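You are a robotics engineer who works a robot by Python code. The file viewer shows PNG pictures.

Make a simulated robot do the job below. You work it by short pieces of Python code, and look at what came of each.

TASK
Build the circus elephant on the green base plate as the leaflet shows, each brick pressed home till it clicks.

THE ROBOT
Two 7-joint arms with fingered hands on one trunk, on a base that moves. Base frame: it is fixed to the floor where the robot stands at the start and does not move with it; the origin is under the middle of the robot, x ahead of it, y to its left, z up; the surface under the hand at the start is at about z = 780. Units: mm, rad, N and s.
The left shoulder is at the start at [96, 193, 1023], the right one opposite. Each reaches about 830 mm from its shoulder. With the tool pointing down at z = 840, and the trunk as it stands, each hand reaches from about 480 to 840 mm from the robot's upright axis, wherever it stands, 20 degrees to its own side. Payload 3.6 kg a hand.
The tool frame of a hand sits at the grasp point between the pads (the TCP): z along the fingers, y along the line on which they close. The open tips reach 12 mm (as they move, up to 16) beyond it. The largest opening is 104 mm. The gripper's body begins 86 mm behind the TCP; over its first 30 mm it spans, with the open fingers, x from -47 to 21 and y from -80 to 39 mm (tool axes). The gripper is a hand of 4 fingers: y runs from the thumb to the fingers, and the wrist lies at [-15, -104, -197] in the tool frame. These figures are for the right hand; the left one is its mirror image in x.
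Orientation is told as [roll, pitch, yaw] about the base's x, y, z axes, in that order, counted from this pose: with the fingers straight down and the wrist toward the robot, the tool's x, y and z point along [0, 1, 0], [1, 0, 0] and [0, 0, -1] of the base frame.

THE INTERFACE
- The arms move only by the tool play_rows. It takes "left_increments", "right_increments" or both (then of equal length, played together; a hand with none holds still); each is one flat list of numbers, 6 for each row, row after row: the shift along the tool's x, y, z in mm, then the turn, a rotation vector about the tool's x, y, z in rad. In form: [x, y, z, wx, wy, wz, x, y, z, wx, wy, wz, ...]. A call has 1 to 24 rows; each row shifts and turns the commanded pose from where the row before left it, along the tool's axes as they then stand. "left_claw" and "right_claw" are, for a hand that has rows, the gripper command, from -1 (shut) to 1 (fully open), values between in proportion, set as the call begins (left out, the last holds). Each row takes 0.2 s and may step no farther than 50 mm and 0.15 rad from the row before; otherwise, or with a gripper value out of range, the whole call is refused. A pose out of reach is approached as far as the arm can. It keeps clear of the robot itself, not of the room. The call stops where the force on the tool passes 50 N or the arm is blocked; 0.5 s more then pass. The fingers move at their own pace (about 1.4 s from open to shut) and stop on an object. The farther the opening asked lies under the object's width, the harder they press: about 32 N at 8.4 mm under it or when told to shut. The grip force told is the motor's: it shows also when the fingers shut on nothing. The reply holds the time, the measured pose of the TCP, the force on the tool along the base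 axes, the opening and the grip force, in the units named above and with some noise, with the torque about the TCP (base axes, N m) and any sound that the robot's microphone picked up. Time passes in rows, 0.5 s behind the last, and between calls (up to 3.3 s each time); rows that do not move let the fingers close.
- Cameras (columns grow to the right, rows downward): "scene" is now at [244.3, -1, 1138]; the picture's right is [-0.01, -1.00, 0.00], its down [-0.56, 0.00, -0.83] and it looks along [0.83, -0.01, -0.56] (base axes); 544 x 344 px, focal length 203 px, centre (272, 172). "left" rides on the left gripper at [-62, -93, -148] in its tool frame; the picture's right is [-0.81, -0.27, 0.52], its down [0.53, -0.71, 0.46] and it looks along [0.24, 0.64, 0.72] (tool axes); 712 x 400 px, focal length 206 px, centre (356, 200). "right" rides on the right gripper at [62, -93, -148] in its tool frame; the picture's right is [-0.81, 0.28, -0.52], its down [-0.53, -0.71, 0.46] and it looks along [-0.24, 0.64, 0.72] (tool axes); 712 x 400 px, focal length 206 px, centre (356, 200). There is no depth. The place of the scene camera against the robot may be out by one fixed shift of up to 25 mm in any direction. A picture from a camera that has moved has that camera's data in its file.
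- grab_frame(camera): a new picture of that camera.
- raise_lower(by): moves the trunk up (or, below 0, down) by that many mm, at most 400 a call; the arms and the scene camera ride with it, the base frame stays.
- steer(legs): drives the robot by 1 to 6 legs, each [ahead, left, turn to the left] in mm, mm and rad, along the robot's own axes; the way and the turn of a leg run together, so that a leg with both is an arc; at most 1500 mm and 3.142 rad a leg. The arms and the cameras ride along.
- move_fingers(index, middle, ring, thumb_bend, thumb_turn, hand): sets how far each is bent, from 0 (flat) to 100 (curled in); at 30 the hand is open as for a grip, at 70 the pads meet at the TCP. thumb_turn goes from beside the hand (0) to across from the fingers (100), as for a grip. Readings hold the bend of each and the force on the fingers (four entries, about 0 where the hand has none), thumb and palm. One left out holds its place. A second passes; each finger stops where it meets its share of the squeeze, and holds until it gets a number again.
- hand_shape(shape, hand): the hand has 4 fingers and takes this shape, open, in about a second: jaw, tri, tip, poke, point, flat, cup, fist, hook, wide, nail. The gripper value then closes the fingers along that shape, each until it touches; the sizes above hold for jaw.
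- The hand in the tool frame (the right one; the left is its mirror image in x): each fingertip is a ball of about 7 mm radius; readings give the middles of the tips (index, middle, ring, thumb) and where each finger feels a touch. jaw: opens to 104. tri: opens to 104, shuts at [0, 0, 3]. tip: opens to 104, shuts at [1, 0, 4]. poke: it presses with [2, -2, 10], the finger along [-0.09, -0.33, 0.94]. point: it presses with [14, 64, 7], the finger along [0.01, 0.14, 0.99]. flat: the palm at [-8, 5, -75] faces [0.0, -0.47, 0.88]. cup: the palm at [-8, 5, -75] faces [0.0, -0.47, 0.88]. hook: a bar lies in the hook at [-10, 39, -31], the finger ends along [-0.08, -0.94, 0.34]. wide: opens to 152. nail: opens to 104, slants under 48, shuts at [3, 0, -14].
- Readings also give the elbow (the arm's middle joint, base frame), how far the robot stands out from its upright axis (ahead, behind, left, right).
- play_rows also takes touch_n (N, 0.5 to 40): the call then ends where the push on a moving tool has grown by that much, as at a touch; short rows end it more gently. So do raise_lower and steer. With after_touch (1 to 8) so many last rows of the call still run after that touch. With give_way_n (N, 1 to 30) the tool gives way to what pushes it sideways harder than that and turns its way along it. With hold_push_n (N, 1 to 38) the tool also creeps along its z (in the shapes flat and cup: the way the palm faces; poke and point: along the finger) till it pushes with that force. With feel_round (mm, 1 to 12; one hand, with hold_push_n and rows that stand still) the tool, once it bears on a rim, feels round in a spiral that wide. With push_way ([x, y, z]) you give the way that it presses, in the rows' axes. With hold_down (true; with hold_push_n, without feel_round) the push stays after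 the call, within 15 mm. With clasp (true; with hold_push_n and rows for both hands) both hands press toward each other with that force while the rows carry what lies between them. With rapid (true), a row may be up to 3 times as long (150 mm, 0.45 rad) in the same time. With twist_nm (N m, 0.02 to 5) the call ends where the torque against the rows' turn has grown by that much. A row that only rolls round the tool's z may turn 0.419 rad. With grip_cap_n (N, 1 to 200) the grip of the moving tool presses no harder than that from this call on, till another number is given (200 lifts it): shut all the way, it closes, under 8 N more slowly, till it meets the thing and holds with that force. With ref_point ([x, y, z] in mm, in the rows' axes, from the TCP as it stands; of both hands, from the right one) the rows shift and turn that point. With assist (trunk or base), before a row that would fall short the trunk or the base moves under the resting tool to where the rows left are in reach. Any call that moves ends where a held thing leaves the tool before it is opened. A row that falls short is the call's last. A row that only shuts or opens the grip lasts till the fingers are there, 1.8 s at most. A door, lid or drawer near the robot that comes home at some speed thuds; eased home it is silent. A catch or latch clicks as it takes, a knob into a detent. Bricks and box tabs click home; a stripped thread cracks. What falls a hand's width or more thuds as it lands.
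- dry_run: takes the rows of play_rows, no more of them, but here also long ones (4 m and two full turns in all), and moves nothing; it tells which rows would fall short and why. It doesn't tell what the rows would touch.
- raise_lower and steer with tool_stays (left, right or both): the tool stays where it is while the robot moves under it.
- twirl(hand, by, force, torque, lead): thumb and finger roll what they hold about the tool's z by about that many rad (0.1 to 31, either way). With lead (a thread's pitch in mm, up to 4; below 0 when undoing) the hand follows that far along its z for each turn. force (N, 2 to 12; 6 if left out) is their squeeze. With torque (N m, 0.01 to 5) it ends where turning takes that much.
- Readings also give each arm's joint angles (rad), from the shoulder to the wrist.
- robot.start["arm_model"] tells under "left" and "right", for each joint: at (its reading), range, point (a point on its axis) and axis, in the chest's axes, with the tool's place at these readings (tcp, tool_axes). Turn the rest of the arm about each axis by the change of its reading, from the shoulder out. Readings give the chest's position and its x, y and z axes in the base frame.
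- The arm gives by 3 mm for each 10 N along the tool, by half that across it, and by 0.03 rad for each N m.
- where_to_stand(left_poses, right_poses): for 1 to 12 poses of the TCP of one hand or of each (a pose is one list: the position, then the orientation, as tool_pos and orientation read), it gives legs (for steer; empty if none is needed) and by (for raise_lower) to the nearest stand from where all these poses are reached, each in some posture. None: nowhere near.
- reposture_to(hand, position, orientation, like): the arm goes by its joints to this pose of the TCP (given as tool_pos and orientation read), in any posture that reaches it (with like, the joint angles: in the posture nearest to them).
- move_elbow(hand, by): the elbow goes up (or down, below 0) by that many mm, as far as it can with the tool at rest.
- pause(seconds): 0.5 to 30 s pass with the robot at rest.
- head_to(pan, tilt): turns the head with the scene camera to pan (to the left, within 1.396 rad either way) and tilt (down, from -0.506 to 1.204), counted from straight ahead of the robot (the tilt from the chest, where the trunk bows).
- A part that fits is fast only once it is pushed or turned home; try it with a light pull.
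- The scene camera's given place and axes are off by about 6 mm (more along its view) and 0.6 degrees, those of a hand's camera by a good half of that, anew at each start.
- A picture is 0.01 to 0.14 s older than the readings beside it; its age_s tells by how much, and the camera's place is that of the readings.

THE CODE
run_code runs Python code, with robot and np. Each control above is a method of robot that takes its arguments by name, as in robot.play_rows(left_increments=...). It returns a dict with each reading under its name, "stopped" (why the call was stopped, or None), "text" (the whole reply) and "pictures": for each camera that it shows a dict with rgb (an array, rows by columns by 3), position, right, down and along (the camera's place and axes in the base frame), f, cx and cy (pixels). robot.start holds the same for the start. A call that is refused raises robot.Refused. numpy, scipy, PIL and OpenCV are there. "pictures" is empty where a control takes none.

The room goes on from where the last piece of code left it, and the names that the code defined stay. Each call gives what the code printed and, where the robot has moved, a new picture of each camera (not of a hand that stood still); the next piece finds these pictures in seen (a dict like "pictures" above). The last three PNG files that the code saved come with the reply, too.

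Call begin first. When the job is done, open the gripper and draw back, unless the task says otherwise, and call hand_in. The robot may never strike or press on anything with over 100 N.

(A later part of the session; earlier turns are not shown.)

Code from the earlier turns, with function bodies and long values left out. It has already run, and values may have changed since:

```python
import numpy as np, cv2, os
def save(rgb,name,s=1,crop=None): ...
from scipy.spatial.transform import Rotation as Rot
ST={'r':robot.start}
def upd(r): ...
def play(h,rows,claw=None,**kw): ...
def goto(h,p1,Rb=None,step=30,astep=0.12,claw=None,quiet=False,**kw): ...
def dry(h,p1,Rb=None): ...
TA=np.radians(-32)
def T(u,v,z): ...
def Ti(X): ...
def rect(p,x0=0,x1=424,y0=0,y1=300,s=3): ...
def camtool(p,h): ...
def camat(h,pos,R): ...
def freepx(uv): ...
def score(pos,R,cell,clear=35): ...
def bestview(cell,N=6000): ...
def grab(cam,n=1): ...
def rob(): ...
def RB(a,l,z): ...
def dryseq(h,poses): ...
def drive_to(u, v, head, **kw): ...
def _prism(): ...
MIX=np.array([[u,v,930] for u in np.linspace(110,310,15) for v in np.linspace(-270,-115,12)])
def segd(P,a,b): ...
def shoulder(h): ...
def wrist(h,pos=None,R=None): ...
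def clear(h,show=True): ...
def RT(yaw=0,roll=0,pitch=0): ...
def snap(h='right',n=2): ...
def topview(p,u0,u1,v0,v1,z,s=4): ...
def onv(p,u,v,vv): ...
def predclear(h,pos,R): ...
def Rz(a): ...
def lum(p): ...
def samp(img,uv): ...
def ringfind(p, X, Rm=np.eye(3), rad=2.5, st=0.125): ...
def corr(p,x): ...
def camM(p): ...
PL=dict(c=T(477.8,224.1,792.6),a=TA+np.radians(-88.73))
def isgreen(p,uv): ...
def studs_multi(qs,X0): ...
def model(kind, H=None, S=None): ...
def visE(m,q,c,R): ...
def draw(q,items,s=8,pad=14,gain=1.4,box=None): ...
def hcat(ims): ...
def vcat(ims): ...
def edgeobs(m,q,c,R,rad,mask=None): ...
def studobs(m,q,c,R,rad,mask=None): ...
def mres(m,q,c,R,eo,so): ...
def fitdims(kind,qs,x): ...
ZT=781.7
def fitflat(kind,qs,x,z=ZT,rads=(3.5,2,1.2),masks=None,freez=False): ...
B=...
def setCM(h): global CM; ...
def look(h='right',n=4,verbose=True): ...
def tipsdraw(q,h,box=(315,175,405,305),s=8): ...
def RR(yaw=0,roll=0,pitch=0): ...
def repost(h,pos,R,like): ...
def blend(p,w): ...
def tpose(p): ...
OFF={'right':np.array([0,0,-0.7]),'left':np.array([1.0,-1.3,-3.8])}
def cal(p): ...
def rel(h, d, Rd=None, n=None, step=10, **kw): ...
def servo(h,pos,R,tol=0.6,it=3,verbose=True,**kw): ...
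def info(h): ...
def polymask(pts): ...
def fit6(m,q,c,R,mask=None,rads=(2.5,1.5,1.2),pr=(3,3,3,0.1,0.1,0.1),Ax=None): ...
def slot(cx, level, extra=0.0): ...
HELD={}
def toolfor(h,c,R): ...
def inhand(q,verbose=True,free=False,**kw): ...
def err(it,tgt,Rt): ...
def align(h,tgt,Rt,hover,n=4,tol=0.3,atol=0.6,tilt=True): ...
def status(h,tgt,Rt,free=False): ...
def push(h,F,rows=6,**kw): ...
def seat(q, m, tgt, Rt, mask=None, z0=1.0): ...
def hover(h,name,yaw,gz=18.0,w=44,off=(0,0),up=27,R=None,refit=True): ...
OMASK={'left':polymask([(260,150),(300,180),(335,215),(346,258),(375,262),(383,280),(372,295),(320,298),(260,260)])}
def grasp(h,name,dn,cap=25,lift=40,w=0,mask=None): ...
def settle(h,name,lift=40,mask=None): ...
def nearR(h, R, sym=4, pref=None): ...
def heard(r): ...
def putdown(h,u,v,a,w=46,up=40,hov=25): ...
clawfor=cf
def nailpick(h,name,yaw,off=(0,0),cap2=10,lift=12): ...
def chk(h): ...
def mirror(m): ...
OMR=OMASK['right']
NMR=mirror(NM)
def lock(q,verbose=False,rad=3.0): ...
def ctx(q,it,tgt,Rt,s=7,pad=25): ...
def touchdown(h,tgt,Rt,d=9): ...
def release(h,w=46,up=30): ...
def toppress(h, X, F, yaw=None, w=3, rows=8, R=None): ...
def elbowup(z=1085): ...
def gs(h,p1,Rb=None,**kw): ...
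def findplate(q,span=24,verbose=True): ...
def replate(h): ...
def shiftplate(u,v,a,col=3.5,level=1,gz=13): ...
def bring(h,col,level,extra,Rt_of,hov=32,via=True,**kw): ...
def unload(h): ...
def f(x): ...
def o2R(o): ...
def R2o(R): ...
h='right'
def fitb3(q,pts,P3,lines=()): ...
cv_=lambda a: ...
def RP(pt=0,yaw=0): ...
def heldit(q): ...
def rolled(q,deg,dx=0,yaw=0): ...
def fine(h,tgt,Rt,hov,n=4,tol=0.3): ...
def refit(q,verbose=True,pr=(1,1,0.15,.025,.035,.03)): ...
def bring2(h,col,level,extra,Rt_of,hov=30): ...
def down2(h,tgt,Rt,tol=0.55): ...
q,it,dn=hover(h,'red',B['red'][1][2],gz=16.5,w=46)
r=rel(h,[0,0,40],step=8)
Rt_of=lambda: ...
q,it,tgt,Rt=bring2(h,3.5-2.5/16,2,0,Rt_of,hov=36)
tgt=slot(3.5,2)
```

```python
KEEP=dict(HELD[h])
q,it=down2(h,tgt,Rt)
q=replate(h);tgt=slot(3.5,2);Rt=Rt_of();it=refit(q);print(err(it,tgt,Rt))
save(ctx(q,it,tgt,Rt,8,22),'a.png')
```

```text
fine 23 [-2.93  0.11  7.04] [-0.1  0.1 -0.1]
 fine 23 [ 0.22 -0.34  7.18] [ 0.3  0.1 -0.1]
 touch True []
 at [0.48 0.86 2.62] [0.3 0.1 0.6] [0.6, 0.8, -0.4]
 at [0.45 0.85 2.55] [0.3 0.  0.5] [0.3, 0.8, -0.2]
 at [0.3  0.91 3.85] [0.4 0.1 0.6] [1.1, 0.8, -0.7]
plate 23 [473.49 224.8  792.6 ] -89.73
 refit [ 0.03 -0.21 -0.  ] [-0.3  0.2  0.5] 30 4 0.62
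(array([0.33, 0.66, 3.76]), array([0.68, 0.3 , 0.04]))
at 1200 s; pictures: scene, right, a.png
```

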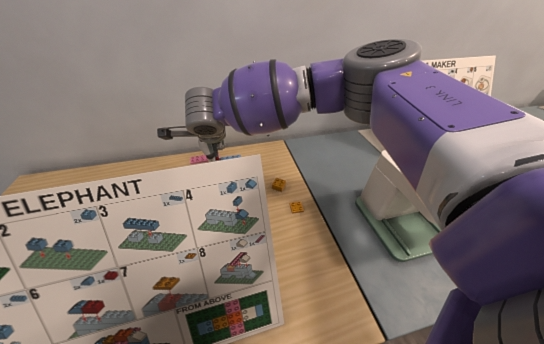

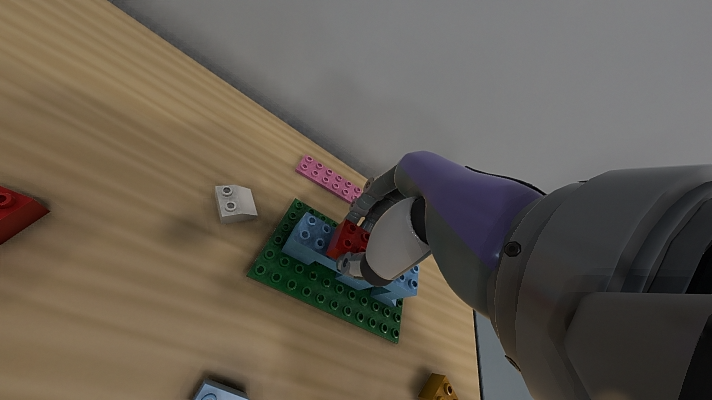

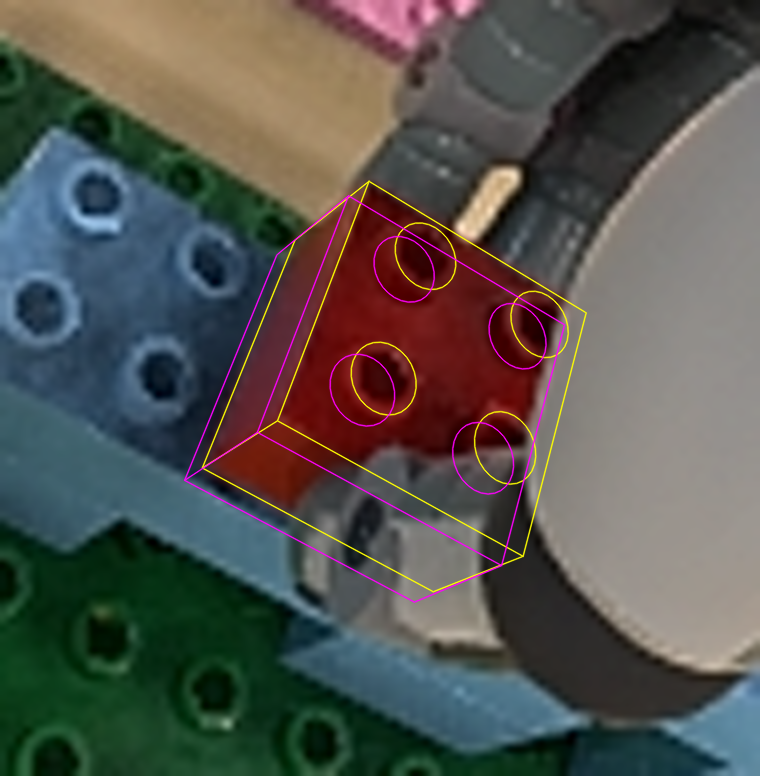

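```python
r=push(h,19,rows=8);print(heard(r))
q=look(h,5);it=seat(q,HELD[h]['m'],tgt,Rt,mask=OMR,z0=1.5)
save(ctx(q,it,tgt,Rt,8,22),'a.png')
```

```text
right w 23.7 gf 26.2 ff [13.7, 13.2, 0.0, 0.1, 29.5, 0.1] F [-5.0, -1.4, 18.8] tips [[9.6, 19.0, 3.9], [-8.2, 18.5, 2.9], [-25.1, -3.6, -65.6], [-0.6, -21.3, 3.2]] stop None
   > right_touch: [[9.4, 15.0, 3.5], [-9.1, 15.2, 3.8], -, [0.0, -17.0, 2.9]]
   > heard: click
['heard: click']
lock 23 0.01 shift [ 0.6  -0.38  0.15] [-0.04  0.02  0.03]
 seat 23 [0.01 0.03 0.21] [ 0.6 -0.5  0. ] 32 2 0.59 sd z 0.46
at 1203 s; pictures: scene, right, a.png
```

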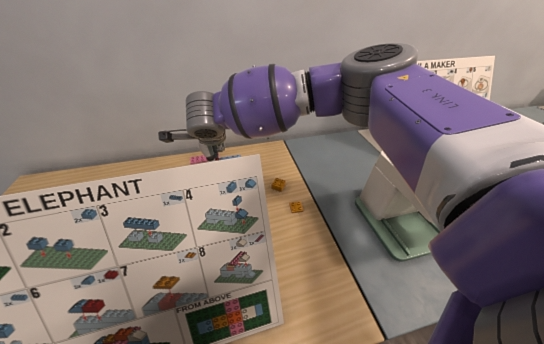

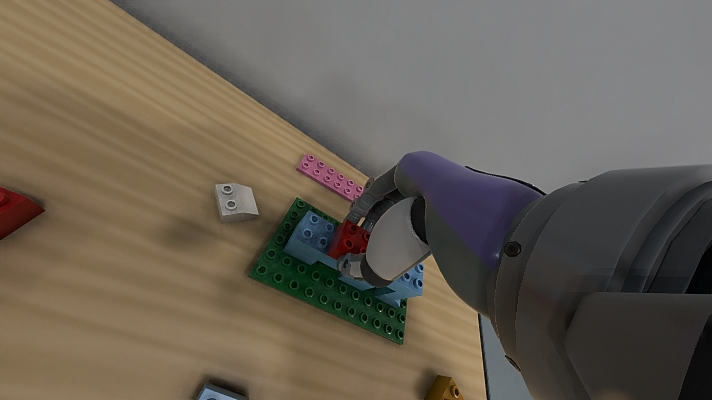

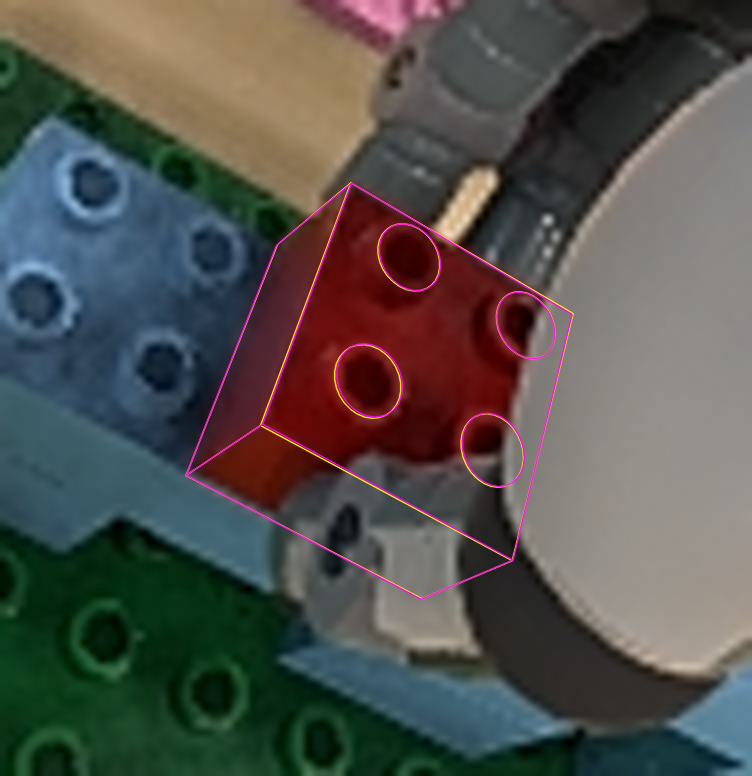

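```python
release(h,46,35)
q=replate(h);it=seat(q,model((2,2,'H')),slot(3.5,2),Rz(PL['a']),mask=OMR)
xb=B['b1'][1];print(predclear(h,T(xb[0]+3.5,xb[1],ZT+15),RT(xb[2]-np.pi/2)),predclear(h,T(xb[0]+3.5,xb[1],ZT+50),RT(xb[2]-np.pi/2)))
r=gs(h,T(400,280,880)+OFF[h],RT(np.pi/2))
r=gs(h,T(385,284,835)+OFF[h],RT(np.pi/2))
q,it,dn=hover(h,'b1',xb[2]-np.pi/2,gz=14.8,w=46,off=(-3.8,0),up=25)
save(draw(q,[it],7,25),'b.png')
```

```text
unloaded [0.2 0.4 3.5]
 released [] [] [-0.2, -0.3, 0.3]
plate 23 [473.66 223.58 792.6 ] -89.29
 seat 23 [-0.01  0.05  0.26] [ 1.2 -0.6 -0. ] 39 3 0.58 sd z 0.46
{'el': array([ 247.,  -51., 1139.]), 'D': 435, 'leaf': [204, 108, 74, 80], 'mix': [218, 211]} {'el': array([ 241.,  -66., 1143.]), 'D': 427, 'leaf': [215, 109, 88, 63], 'mix': [218, 213]}
sh [ -46.   55. 1099.] el [ 247.  -60. 1102.] wr [ 416.  174. 1076.] tcp [400.3 279.  879.1] {'leaf': [199, 151, 161, 113], 'mix': [180, 180, 340, 315]}
sh [ -48.   54. 1110.] el [ 246.  -55. 1087.] wr [ 402.  180. 1033.] tcp [386.2 283.6 835.5] {'leaf': [195, 136, 128, 104], 'mix': [168, 168, 325, 309]}
sh [ -47.   54. 1105.] el [ 236.  -79. 1093.] wr [ 352.  179. 1025.] tcp [342.7 284.2 827.9] {'leaf': [212, 108, 86, 64], 'mix': [166, 166, 311, 310]}
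 hover 9 [341.1 282.2] 177.1 [ 2.9 -1.7 -6.7] 0.5
 hover 10 [340.9 282. ] 177.2 [-0.1 -0.   0.5] 0.2
at 1220 s; pictures: scene, right, b.png
```

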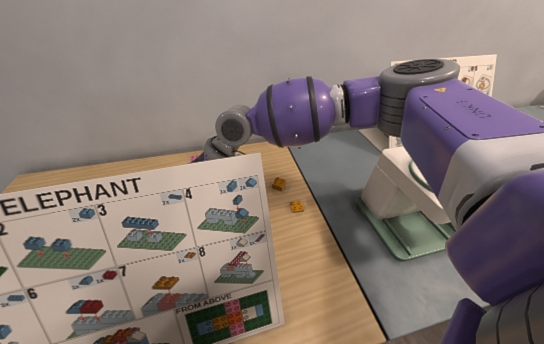

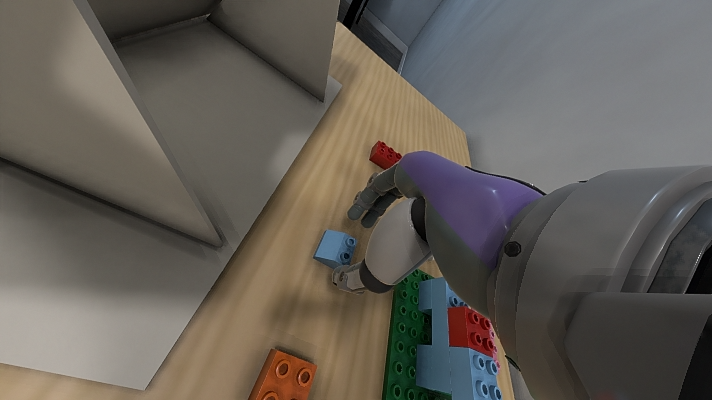

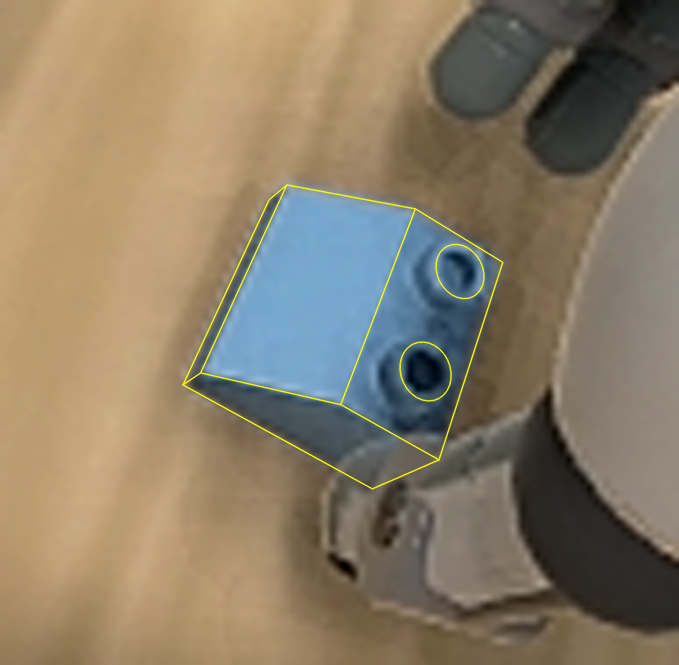

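```python
q=grasp(h,'b1',dn,cap=26,lift=30,mask=OMASK[h]);info(h);KEEP=dict(HELD[h])
```

```text
right w 24.3 gf 26.2 ff [12.5, 11.1, 0.1, 0.0, 23.6, 0.0] F [-0.1, -0.1, -0.4] tips [[8.5, 20.2, 4.0], [-9.1, 19.7, 3.3], [-25.2, -6.5, -62.6], [-0.1, -19.3, 2.9]] stop None
   > right_touch: [[8.4, 15.7, 4.1], [-9.4, 16.0, 2.6], -, [0.3, -15.9, 2.7]]
 expect [ 5.19 -0.35 15.68]
 inhand [ 3.84 -0.28 15.69] rpy [ -0.4   2.7 -93.8] 40 2 0.94 [0.27 0.28 0.15] [0.8 0.9 0.6]
 inhand [ 4.02 -0.06 16.28] rpy [ -0.1   1.3 -93. ] 39 2 0.7 [0.36 0.69 0.94] [0.8 0.9 0.7]
 inhand [ 4.19 -0.46 15.69] rpy [  0.1   1.5 -93.2] 39 2 0.68 [0.24 0.28 0.15] [0.8 0.8 0.6]
24.2 [12.4, 11.3, 0.1, 0.0, 23.6, 0.0]
right w 24.2 gf 26.2 ff [12.4, 11.3, 0.1, 0.0, 23.6, 0.0] F [0.0, -0.1, -0.7] tips [[8.5, 20.2, 4.0], [-9.1, 19.7, 3.3], [-25.3, -3.9, -65.3], [-0.1, -19.3, 2.9]] stop None
   > right_touch: [[8.3, 16.0, 4.5], [-10.6, 15.4, 3.3], -, [-0.4, -16.2, 3.1]]
at 1227 s; pictures: scene, right, a.png
```

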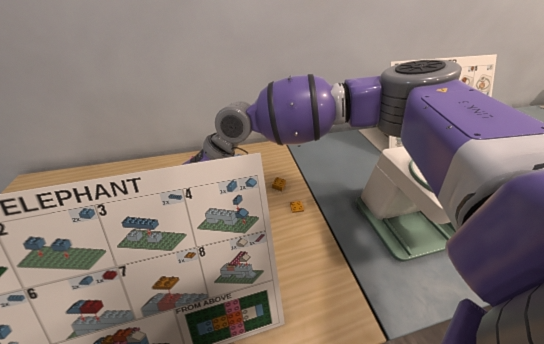

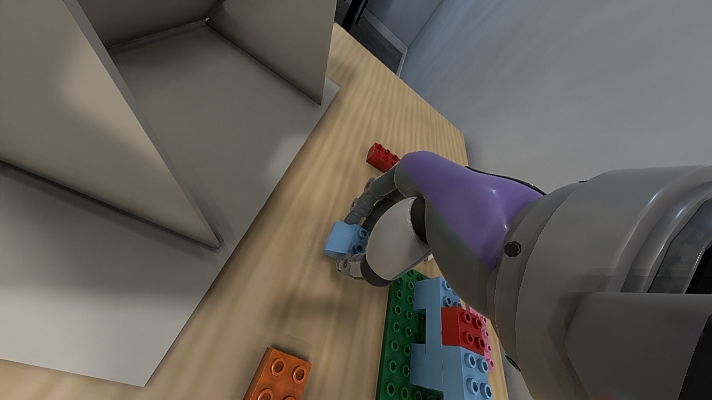

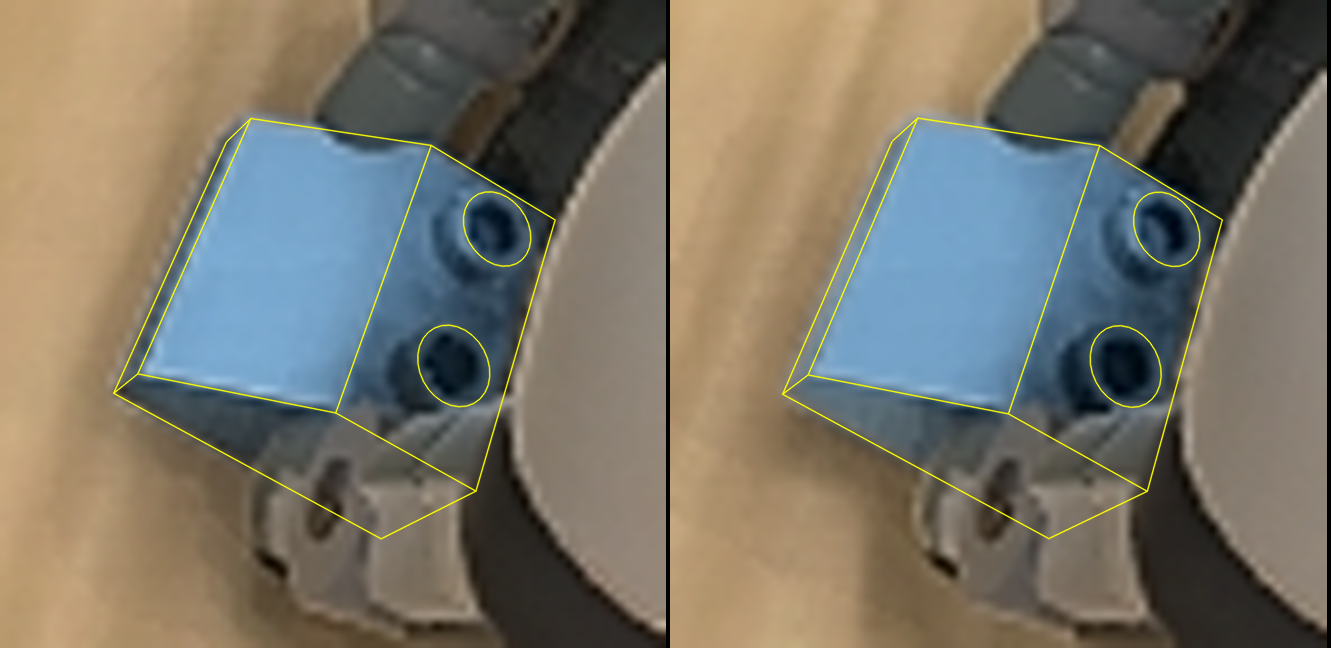

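```python
q,it=putdown(h,385,284,np.radians(180),w=46,up=22,hov=14)
xb=B['b1'][1]
q,it,dn=hover(h,'b1',xb[2]-np.pi/2,gz=12.8,w=46,off=(-1.4,0),up=22)
save(draw(q,[it],7,25),'b.png')
q=grasp(h,'b1',dn,cap=24,lift=30,mask=OMASK[h]);info(h);KEEP=dict(HELD[h])
```

```text
sh [ -46.   54. 1109.] el [ 245.  -53. 1084.] wr [ 407.  184. 1019.] tcp [388.4 287.4 821.8] {'leaf': [193, 136, 125, 113], 'mix': [165, 165, 326, 311]}
 down [ 0.5 -2.1 -0.6] True
[] [0.6, 0.1, -0.2]
b1 [386.  281.2] 181.4
sh [ -47.   54. 1109.] el [ 242.  -54. 1079.] wr [ 406.  179. 1022.] tcp [387.3 282.7 825. ] {'leaf': [193, 136, 125, 112], 'mix': [161, 161, 322, 304]}
 hover 10 [386.  281.1] 181.4 [-0.5 -0.3 -8.8] 0.3
 hover 10 [386.1 281.2] 181.2 [0.  0.5 0.1] 0.4
right w 23.7 gf 24.0 ff [12.7, 10.6, 0.0, 0.0, 23.1, 0.0] F [0.2, -0.1, 0.7] tips [[8.8, 18.5, 4.3], [-9.3, 19.9, 3.1], [-25.4, -7.5, -62.7], [0.5, -20.8, 2.9]] stop None
   > right_touch: [[9.5, 15.0, 4.0], [-8.9, 15.6, 2.5], -, [-1.1, -16.4, 3.5]]
 expect [ 2.14  0.14 12.68]
 inhand [ 1.16 -0.83 12.69] rpy [  1.4   1.6 -87.4] 32 0 0.48 [0.36 0.3  0.15] [1.1 1.4 0.7]
 inhand [ 0.84 -0.71 13.11] rpy [  2.1   2.6 -87.3] 34 0 0.43 [0.44 0.93 1.35] [1.2 1.3 0.8]
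 inhand [ 0.96 -0.97 12.68] rpy [  2.1   2.8 -87.3] 34 0 0.42 [0.29 0.3  0.15] [1.1 1.1 0.7]
23.7 [12.6, 10.4, 0.1, 0.0, 23.0, 0.1]
right w 23.7 gf 23.9 ff [12.6, 10.4, 0.1, 0.0, 23.0, 0.1] F [-0.1, -0.4, -0.3] tips [[8.8, 18.5, 4.3], [-9.3, 19.9, 3.1], [-25.0, -5.2, -65.0], [0.5, -20.8, 2.9]] stop None
   > right_touch: [[8.6, 14.6, 3.8], [-9.1, 16.1, 3.3], -, [-0.2, -16.3, 2.9]]
at 1244 s; pictures: scene, right, b.png, a.png
```

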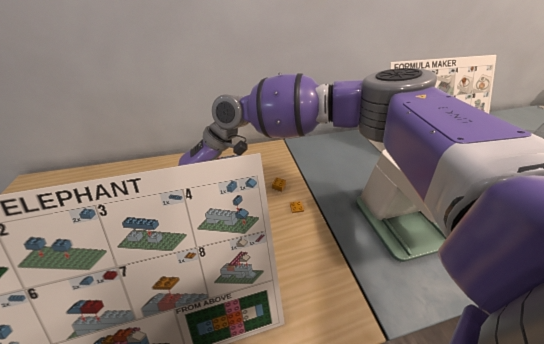

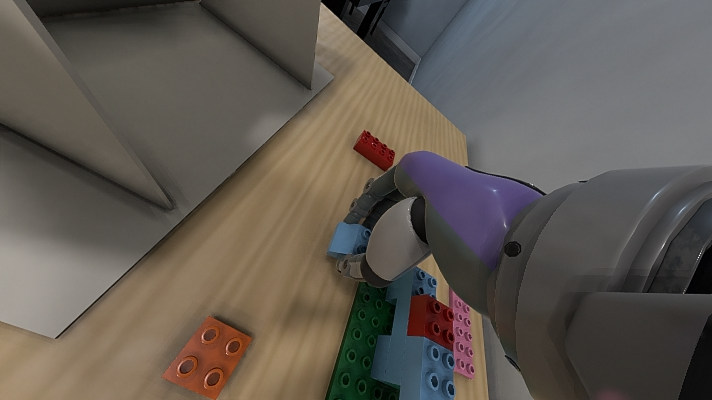

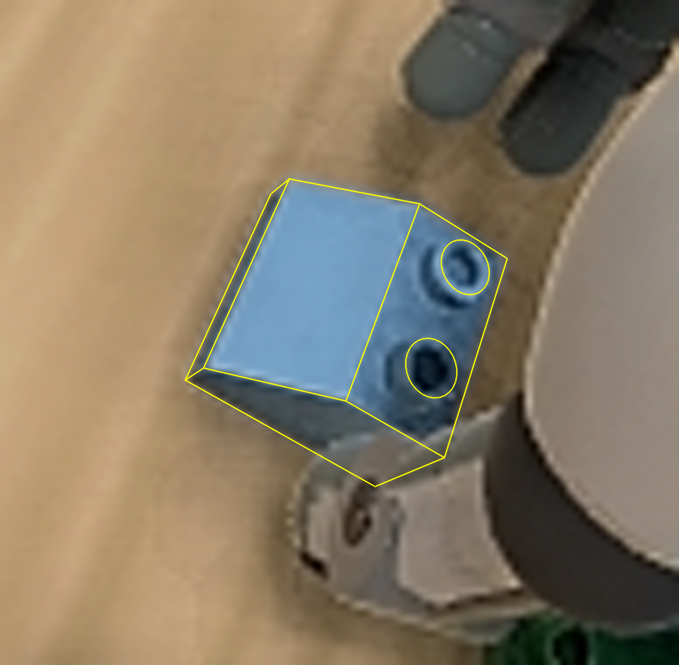

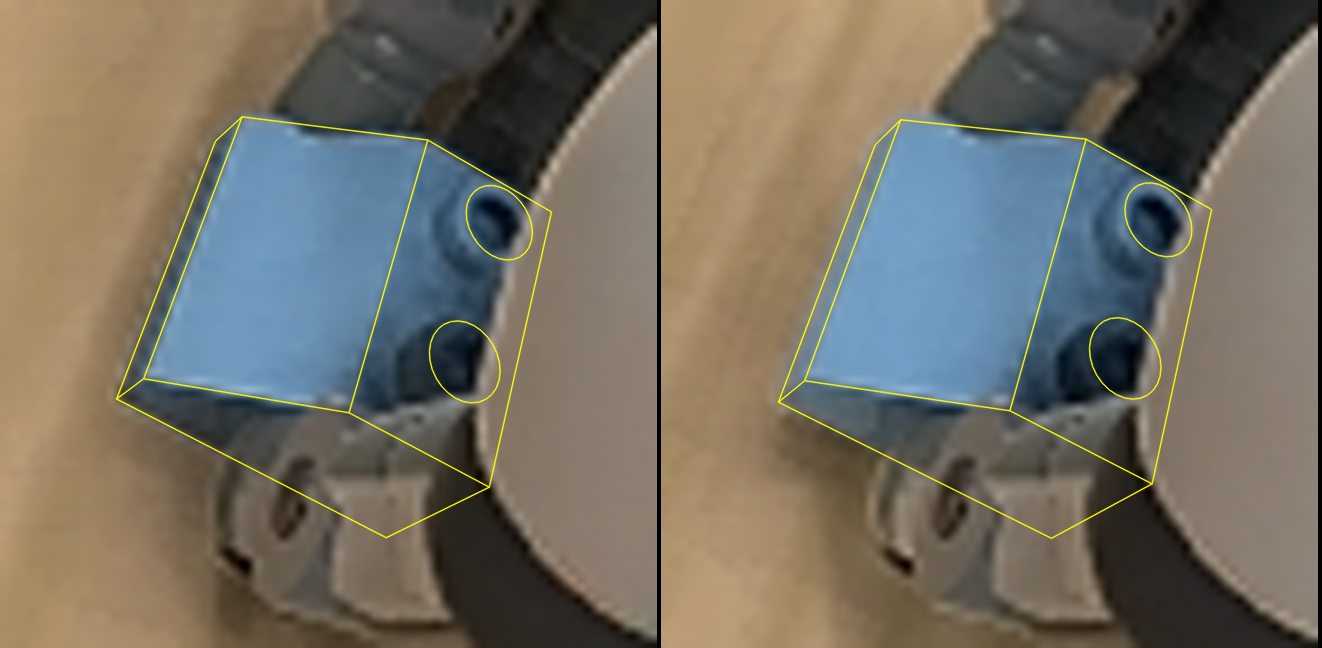

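```python
tp,tR=tpose(q);Rw_=tR@HELD[h]['R'];e_=Rot.from_matrix(Rw_).as_euler('xyz');HELD[h]['R']=tR.T@Rot.from_euler('xyz',[e_[0]*0.4,e_[1]*0.4,e_[2]]).as_matrix();KEEP=dict(HELD[h])
r=rel(h,[0,0,55],step=8)
Rt_of=lambda:Rz(PL['a']+np.pi)
pos_,Rtool_=toolfor(h,slot(1.5-2.5/16,2)+[0,0,34],Rt_of());print(predclear(h,pos_,Rtool_),predclear(h,pos_-[0,0,34],Rtool_))
r=gs(h,pos_+OFF[h],Rtool_);chk(h)
q=replate(h);Rt=Rt_of();tgt=slot(1.5-2.5/16,2);it=refit(q,pr=(1,1,.15,.008,.008,.03));KEEP=dict(HELD[h])
q,it=fine(h,tgt,Rt,7.5,n=2,tol=0.5);it=refit(q,pr=(1,1,.15,.008,.008,.03));print(err(it,tgt,Rt));info(h)
tgt=slot(1.5,2)
save(ctx(q,it,tgt,Rt,8,22),'a.png')
```

```text
{'el': array([ 262.,   -3., 1093.]), 'D': 464, 'leaf': [157, 100, 146, 155], 'mix': [197, 197]} {'el': array([ 262.,    0., 1086.]), 'D': 468, 'leaf': [152, 95, 145, 158], 'mix': [194, 194]}
sh [ -46.   54. 1106.] el [ 263.   -2. 1118.] wr [ 368.  265. 1069.] tcp [473.7 281.5 872.5] {'leaf': [163, 106, 146, 156], 'mix': [219, 219, 403, 474]}
 grip 22.7 [12.5, 10.0, 0.0, 0.1, 22.3, 0.0] []
plate 23 [472.85 223.77 792.6 ] -89.31
 refit [ 0.9  -0.12  0.02] [ 0.  -0.1  0.4] 26 0 0.74
 fine 23 [-0.41 -0.7  34.36] [-0.3 -0.1 -0.2]
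 fine 23 [-0.57  0.27  6.81] [ 0.2  0.1 -0.1]
 fine 23 [0.13 0.7  7.08] [ 0.1  0.1 -0.1]
 refit [-0.42 -0.32  0.01] [0.1 0.  0.1] 26 0 0.56
(array([0.54, 0.37, 7.06]), array([ 0.02,  0.12, -0.19]))
right w 23.3 gf 23.7 ff [13.4, 9.9, 0.0, 0.0, 23.2, 0.1] F [0.7, 0.3, -0.8] tips [[8.5, 19.3, 3.9], [-9.2, 19.7, 3.6], [-25.1, -4.1, -64.9], [0.5, -20.8, 2.9]] stop None
   > right_touch: [[9.2, 15.4, 3.6], [-9.3, 15.3, 3.4], -, [0.3, -17.1, 2.9]]
at 1254 s; pictures: scene, right, a.png
```

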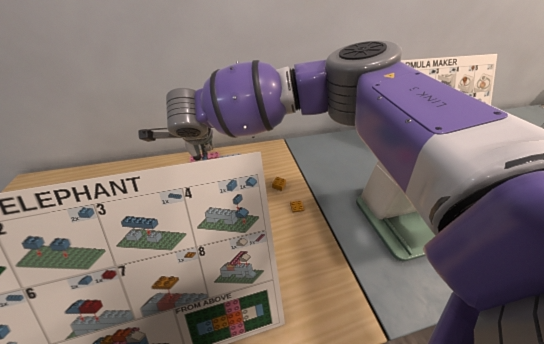

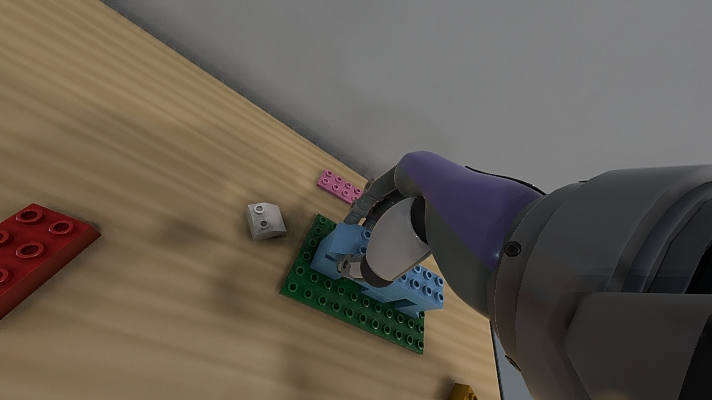

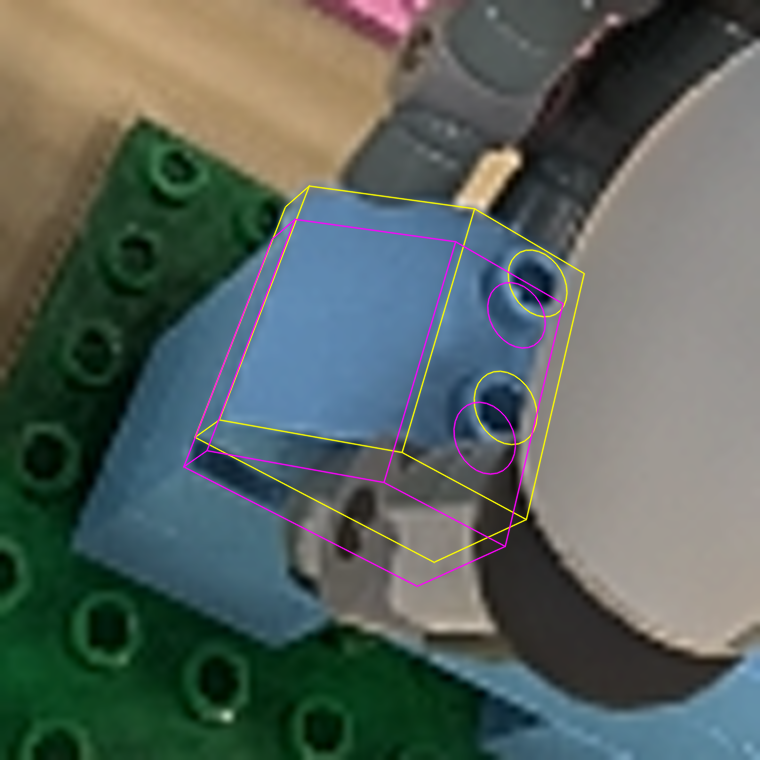

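```python
KEEP=dict(HELD[h])
q,it=down2(h,tgt,Rt,tol=0.7)
q=replate(h);tgt=slot(1.5,2);Rt=Rt_of();it=refit(q,pr=(1,1,.15,.008,.008,.03));print(err(it,tgt,Rt))
save(ctx(q,it,tgt,Rt,8,22),'a.png')
```

```text
fine 23 [-1.96  0.37  7.03] [ 0.   0.1 -0.2]
 fine 23 [ 0.01 -0.18  7.28] [-0.1  0.2  0.3]
 touch True []
 at [0.13 0.28 3.03] [-0.1  0.2  0.1] [0.6, -0.1, 0.6]
plate 23 [472.49 224.04 792.6 ] -89.05
 refit [-0.5  -0.24  0.01] [0.  0.  0.3] 23 0 0.51
(array([0.41, 0.23, 3.25]), array([-0.16,  0.2 , -0.2 ]))
at 1260 s; pictures: scene, right, a.png
```

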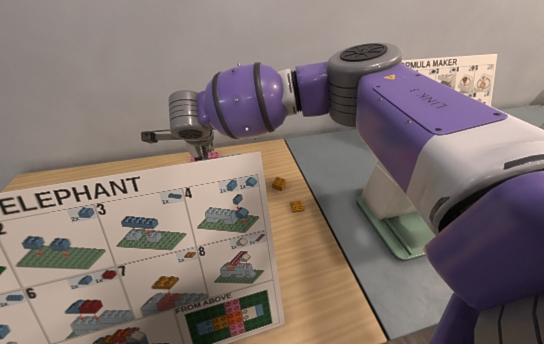

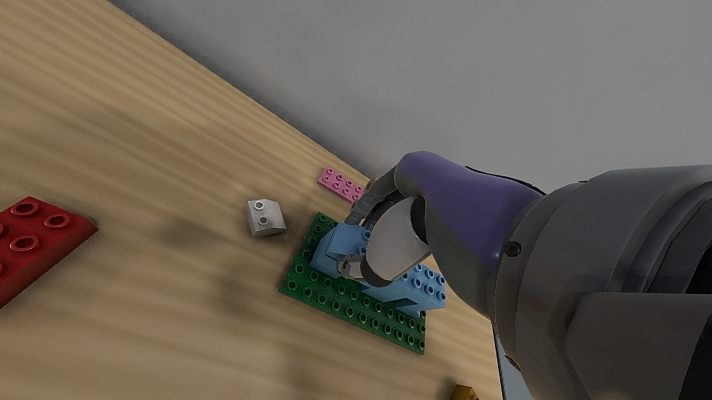

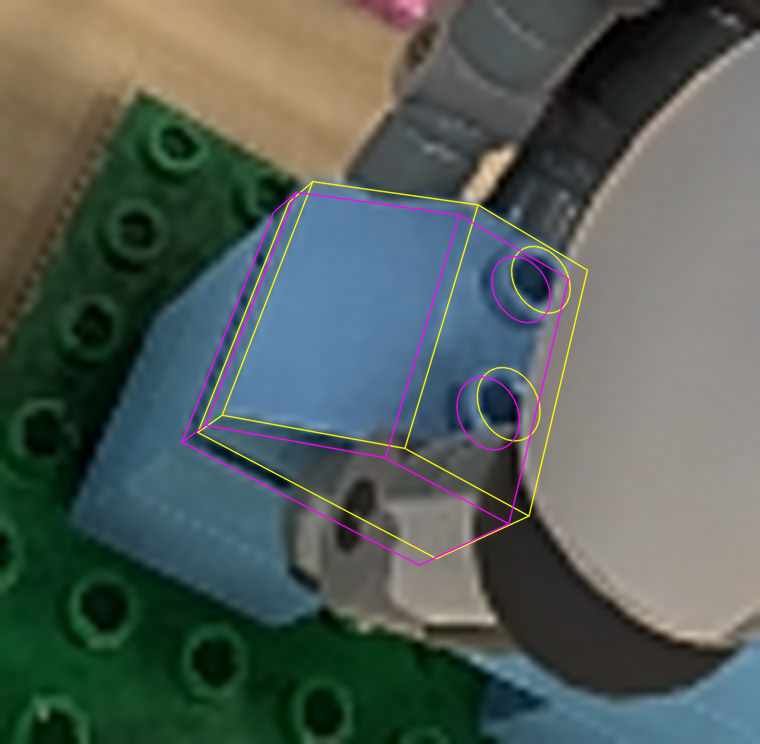

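```python
r=push(h,19,rows=8);print(heard(r))
q=look(h,5);it=seat(q,HELD[h]['m'],tgt,Rt,mask=OMR,z0=1.5)
save(ctx(q,it,tgt,Rt,8,22),'a.png')
```

```text
right w 25.0 gf 24.1 ff [13.6, 11.5, 0.0, 0.0, 27.5, 0.0] F [-4.7, -2.7, 17.7] tips [[9.3, 17.9, 4.1], [-7.7, 19.2, 3.5], [-25.1, -4.1, -64.9], [-1.1, -22.7, 1.5]] stop None
   > right_touch: [[9.0, 14.5, 3.8], [-7.6, 14.1, 3.3], -, [-1.1, -17.7, 2.3]]
   > heard: click
['heard: click']
lock 23 0.03 shift [ 0.26 -0.47 -0.  ] [-0.04  0.04 -0.06]
 seat 23 [ 0.01 -0.01 -0.27] [-1.6  1.2  0.1] 25 0 0.65 sd z 0.5
at 1262 s; pictures: scene, right, a.png
```

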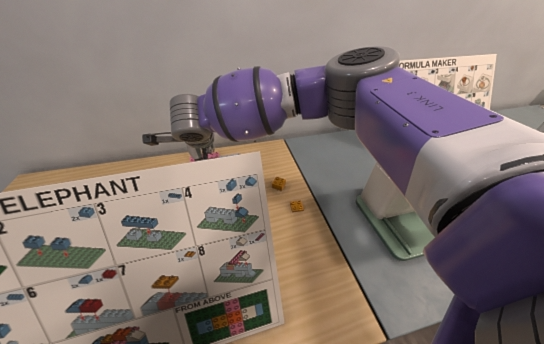

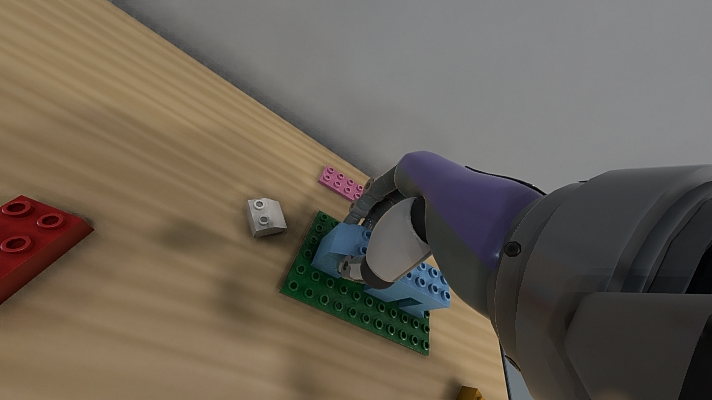

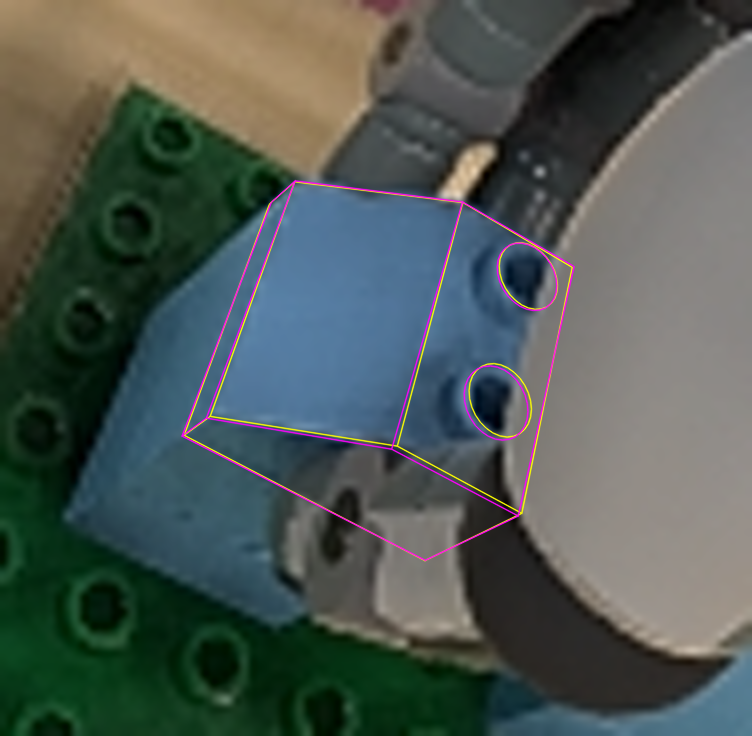

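```python
release(h,46,35)
q=replate(h);it=seat(q,model('slope'),slot(1.5,2),Rz(PL['a']+np.pi),mask=OMR);save(draw(q,[it],7,25),'a.png')
r=gs(h,T(440,120,885)+OFF[h],RT(np.radians(60)))
xy_=B['yp'][1]
for y_ in(-4,86):
    for z_ in(776,815): print(y_,z_,predclear(h,T(xy_[0],xy_[1],z_),RT(np.radians(y_))))
print(MIX.min(0),MIX.max(0))
```

```text
unloaded [0.7 0.3 2.2]
 released [] [] [-0.5, 0.6, 0.0]
plate 23 [473.39 225.76 792.6 ] -88.05
 seat 23 [-0.03  0.04 -0.19] [0.  0.2 0.2] 29 1 0.75 sd z 0.55
sh [ -48.   53. 1111.] el [ 179. -163. 1111.] wr [ 402.   24. 1081.] tcp [438.9 121.  883.1] {'leaf': [266, 219, 200, 142], 'mix': [181, 171, 217, 214]}
-4 776 {'el': array([ 149., -188., 1144.]), 'D': 285, 'leaf': [280, 114, 110, 40], 'mix': [204, 128]}
-4 815 {'el': array([ 127., -203., 1151.]), 'D': 268, 'leaf': [284, 113, 113, 40], 'mix': [211, 148]}
86 776 {'el': array([ 136., -197., 1156.]), 'D': 401, 'leaf': [283, 240, 111, 199], 'mix': [213, 74]}
86 815 {'el': array([ 115., -211., 1157.]), 'D': 390, 'leaf': [286, 231, 116, 199], 'mix': [217, 101]}
[ 110. -270.  930.] [ 310. -115.  930.]
at 1274 s; pictures: scene, right, a.png
```

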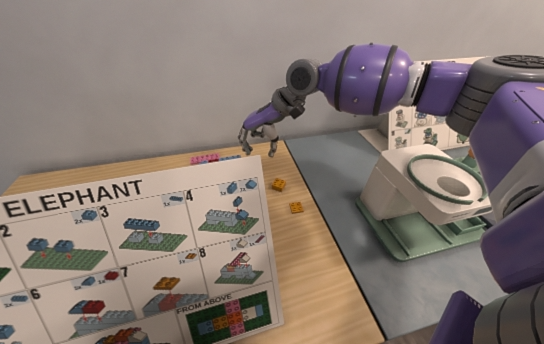

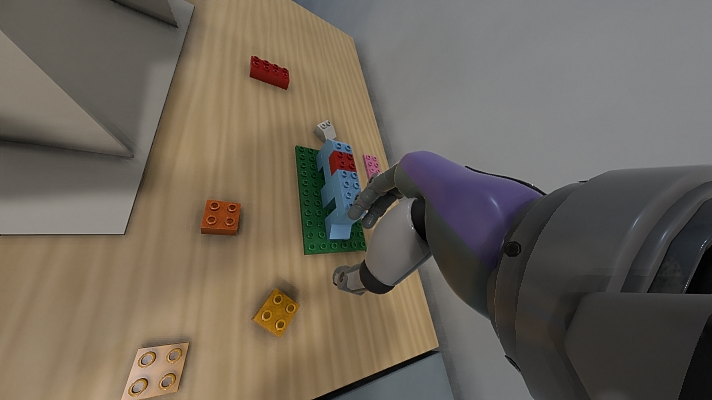

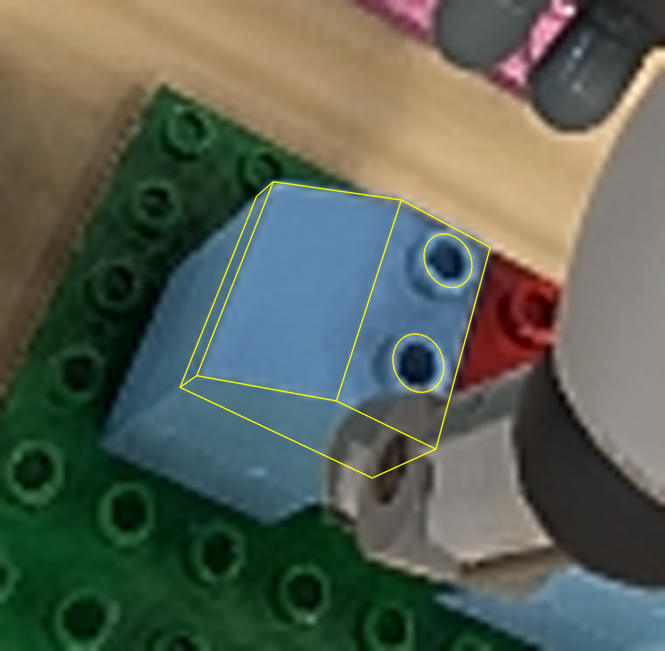

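```python
r=gs(h,T(400,40,870)+OFF[h],RT(0.05))
r=upd(robot.raise_lower(by=60,tool_stays='right'));print(r['stopped'],r['trunk travel left (down, up)'],r['right_joint angles']);clear(h)
upd(robot.hand_shape(shape='nail',hand='right'));r=play(h,[[0]*6]*6,claw=clawfor(43));OMASK[h]=NMR;info(h)
for z_ in(776,815): print(z_,predclear(h,T(xy_[0],xy_[1],z_),RT(0.02)))
print(dryseq(h,[(T(xy_[0],xy_[1]-10,815)+OFF[h],RT(0.02)),(T(xy_[0],xy_[1],776)+OFF[h],RT(0.02))]))
q=look(h,4)
```

```text
sh [ -48.   53. 1111.] el [ 124. -208. 1106.] wr [ 297.   19. 1066.] tcp [400.2  39.1 868.6] {'leaf': [283, 156, 156, 98], 'mix': [176, 157, 153, 230]}
None [-403.0, 133.0] [2.061, 1.456, -1.918, 2.021, 0.766, -0.979, 1.286]
sh [ -57.   49. 1169.] el [ 132. -202. 1160.] wr [ 297.   20. 1066.] tcp [399.9  39.5 868.5] {'leaf': [311, 156, 156, 97], 'mix': [230, 177, 154, 231]}
right w 43.7 gf 0.1 ff [0.0, 0.1, 0.0, 0.0, 0.0, 0.0] F [-0.3, 0.0, 0.1] tips [[0.1, 28.5, -14.0], [-8.7, -4.0, -46.9], [-24.8, -6.7, -56.1], [0.8, -29.2, -15.1]] stop None
776 {'el': array([ 143., -193., 1147.]), 'D': 325, 'leaf': [305, 124, 111, 46], 'mix': [217, 124]}
815 {'el': array([ 129., -204., 1164.]), 'D': 303, 'leaf': [312, 122, 116, 46], 'mix': [233, 148]}
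every row is in reach
right fingertips at the last pose, as now bent (base frame): [[735.0, -69.0, 790.0], [702.0, -61.0, 823.0], [692.0, -73.0, 832.0], [686.0, -40.0, 791.0]]
lock 21 0.05 shift [1.08 0.57 0.12] [ 0.04 -0.02 -0.06]
at 1283 s; pictures: scene, right, left
```

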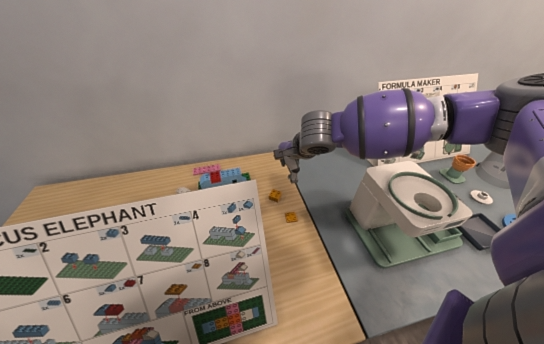

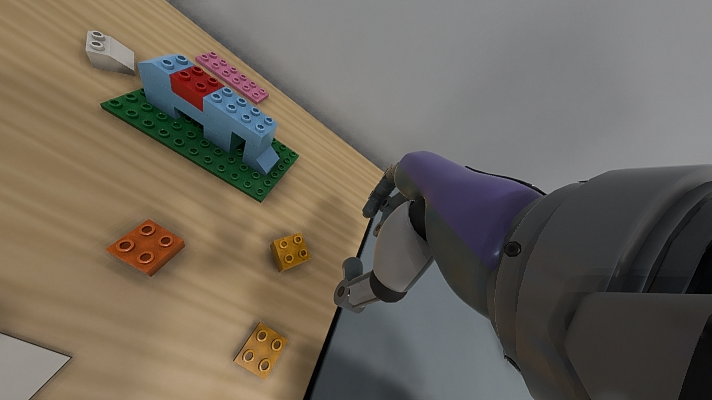

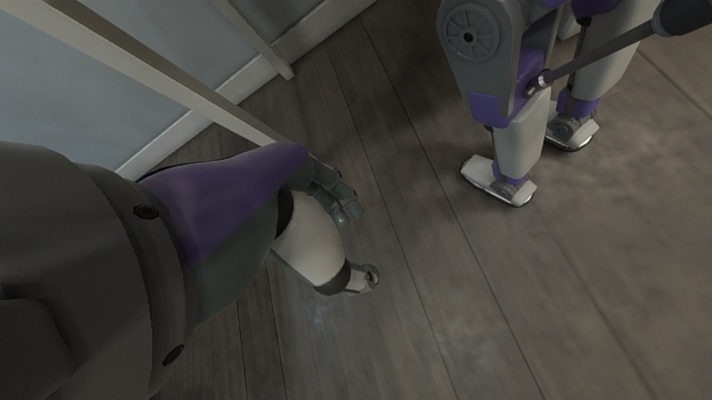

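```python
x4,it=fitflat(B['yp'][0],[q],B['yp'][1],masks=[OMASK[h]]);print(x4);B['yp']=(B['yp'][0],x4[:3])
r=gs(h,T(x4[0],x4[1]-25,812)+OFF[h],RT(0.02))
q=look(h,4);x4,it=fitflat(B['yp'][0],[q],B['yp'][1],masks=[OMASK[h]]);print(x4);save(draw(q,[it],7,35),'a.png')
print(Ti(q['position']))
s_=robot.grab_frame(camera='scene');save(s_['pictures']['scene']['rgb'],'b.png',4,crop=(200,130,380,260))
```

```text
[307.31  51.33  -0.08 781.7 ]
sh [ -57.   49. 1169.] el [ 102. -220. 1149.] wr [ 202.   10. 1007.] tcp [306.2  26.8 809.9] {'leaf': [317, 146, 137, 69], 'mix': [219, 131, 131, 206]}
lock 18 0.04 shift [ 1.81 -0.43 -0.54] [ 0.02  0.02 -0.08]
[306.87  51.8   -0.09 781.7 ]
[211.97  89.19 963.53]
at 1285 s; pictures: scene, right, a.png, b.png
```

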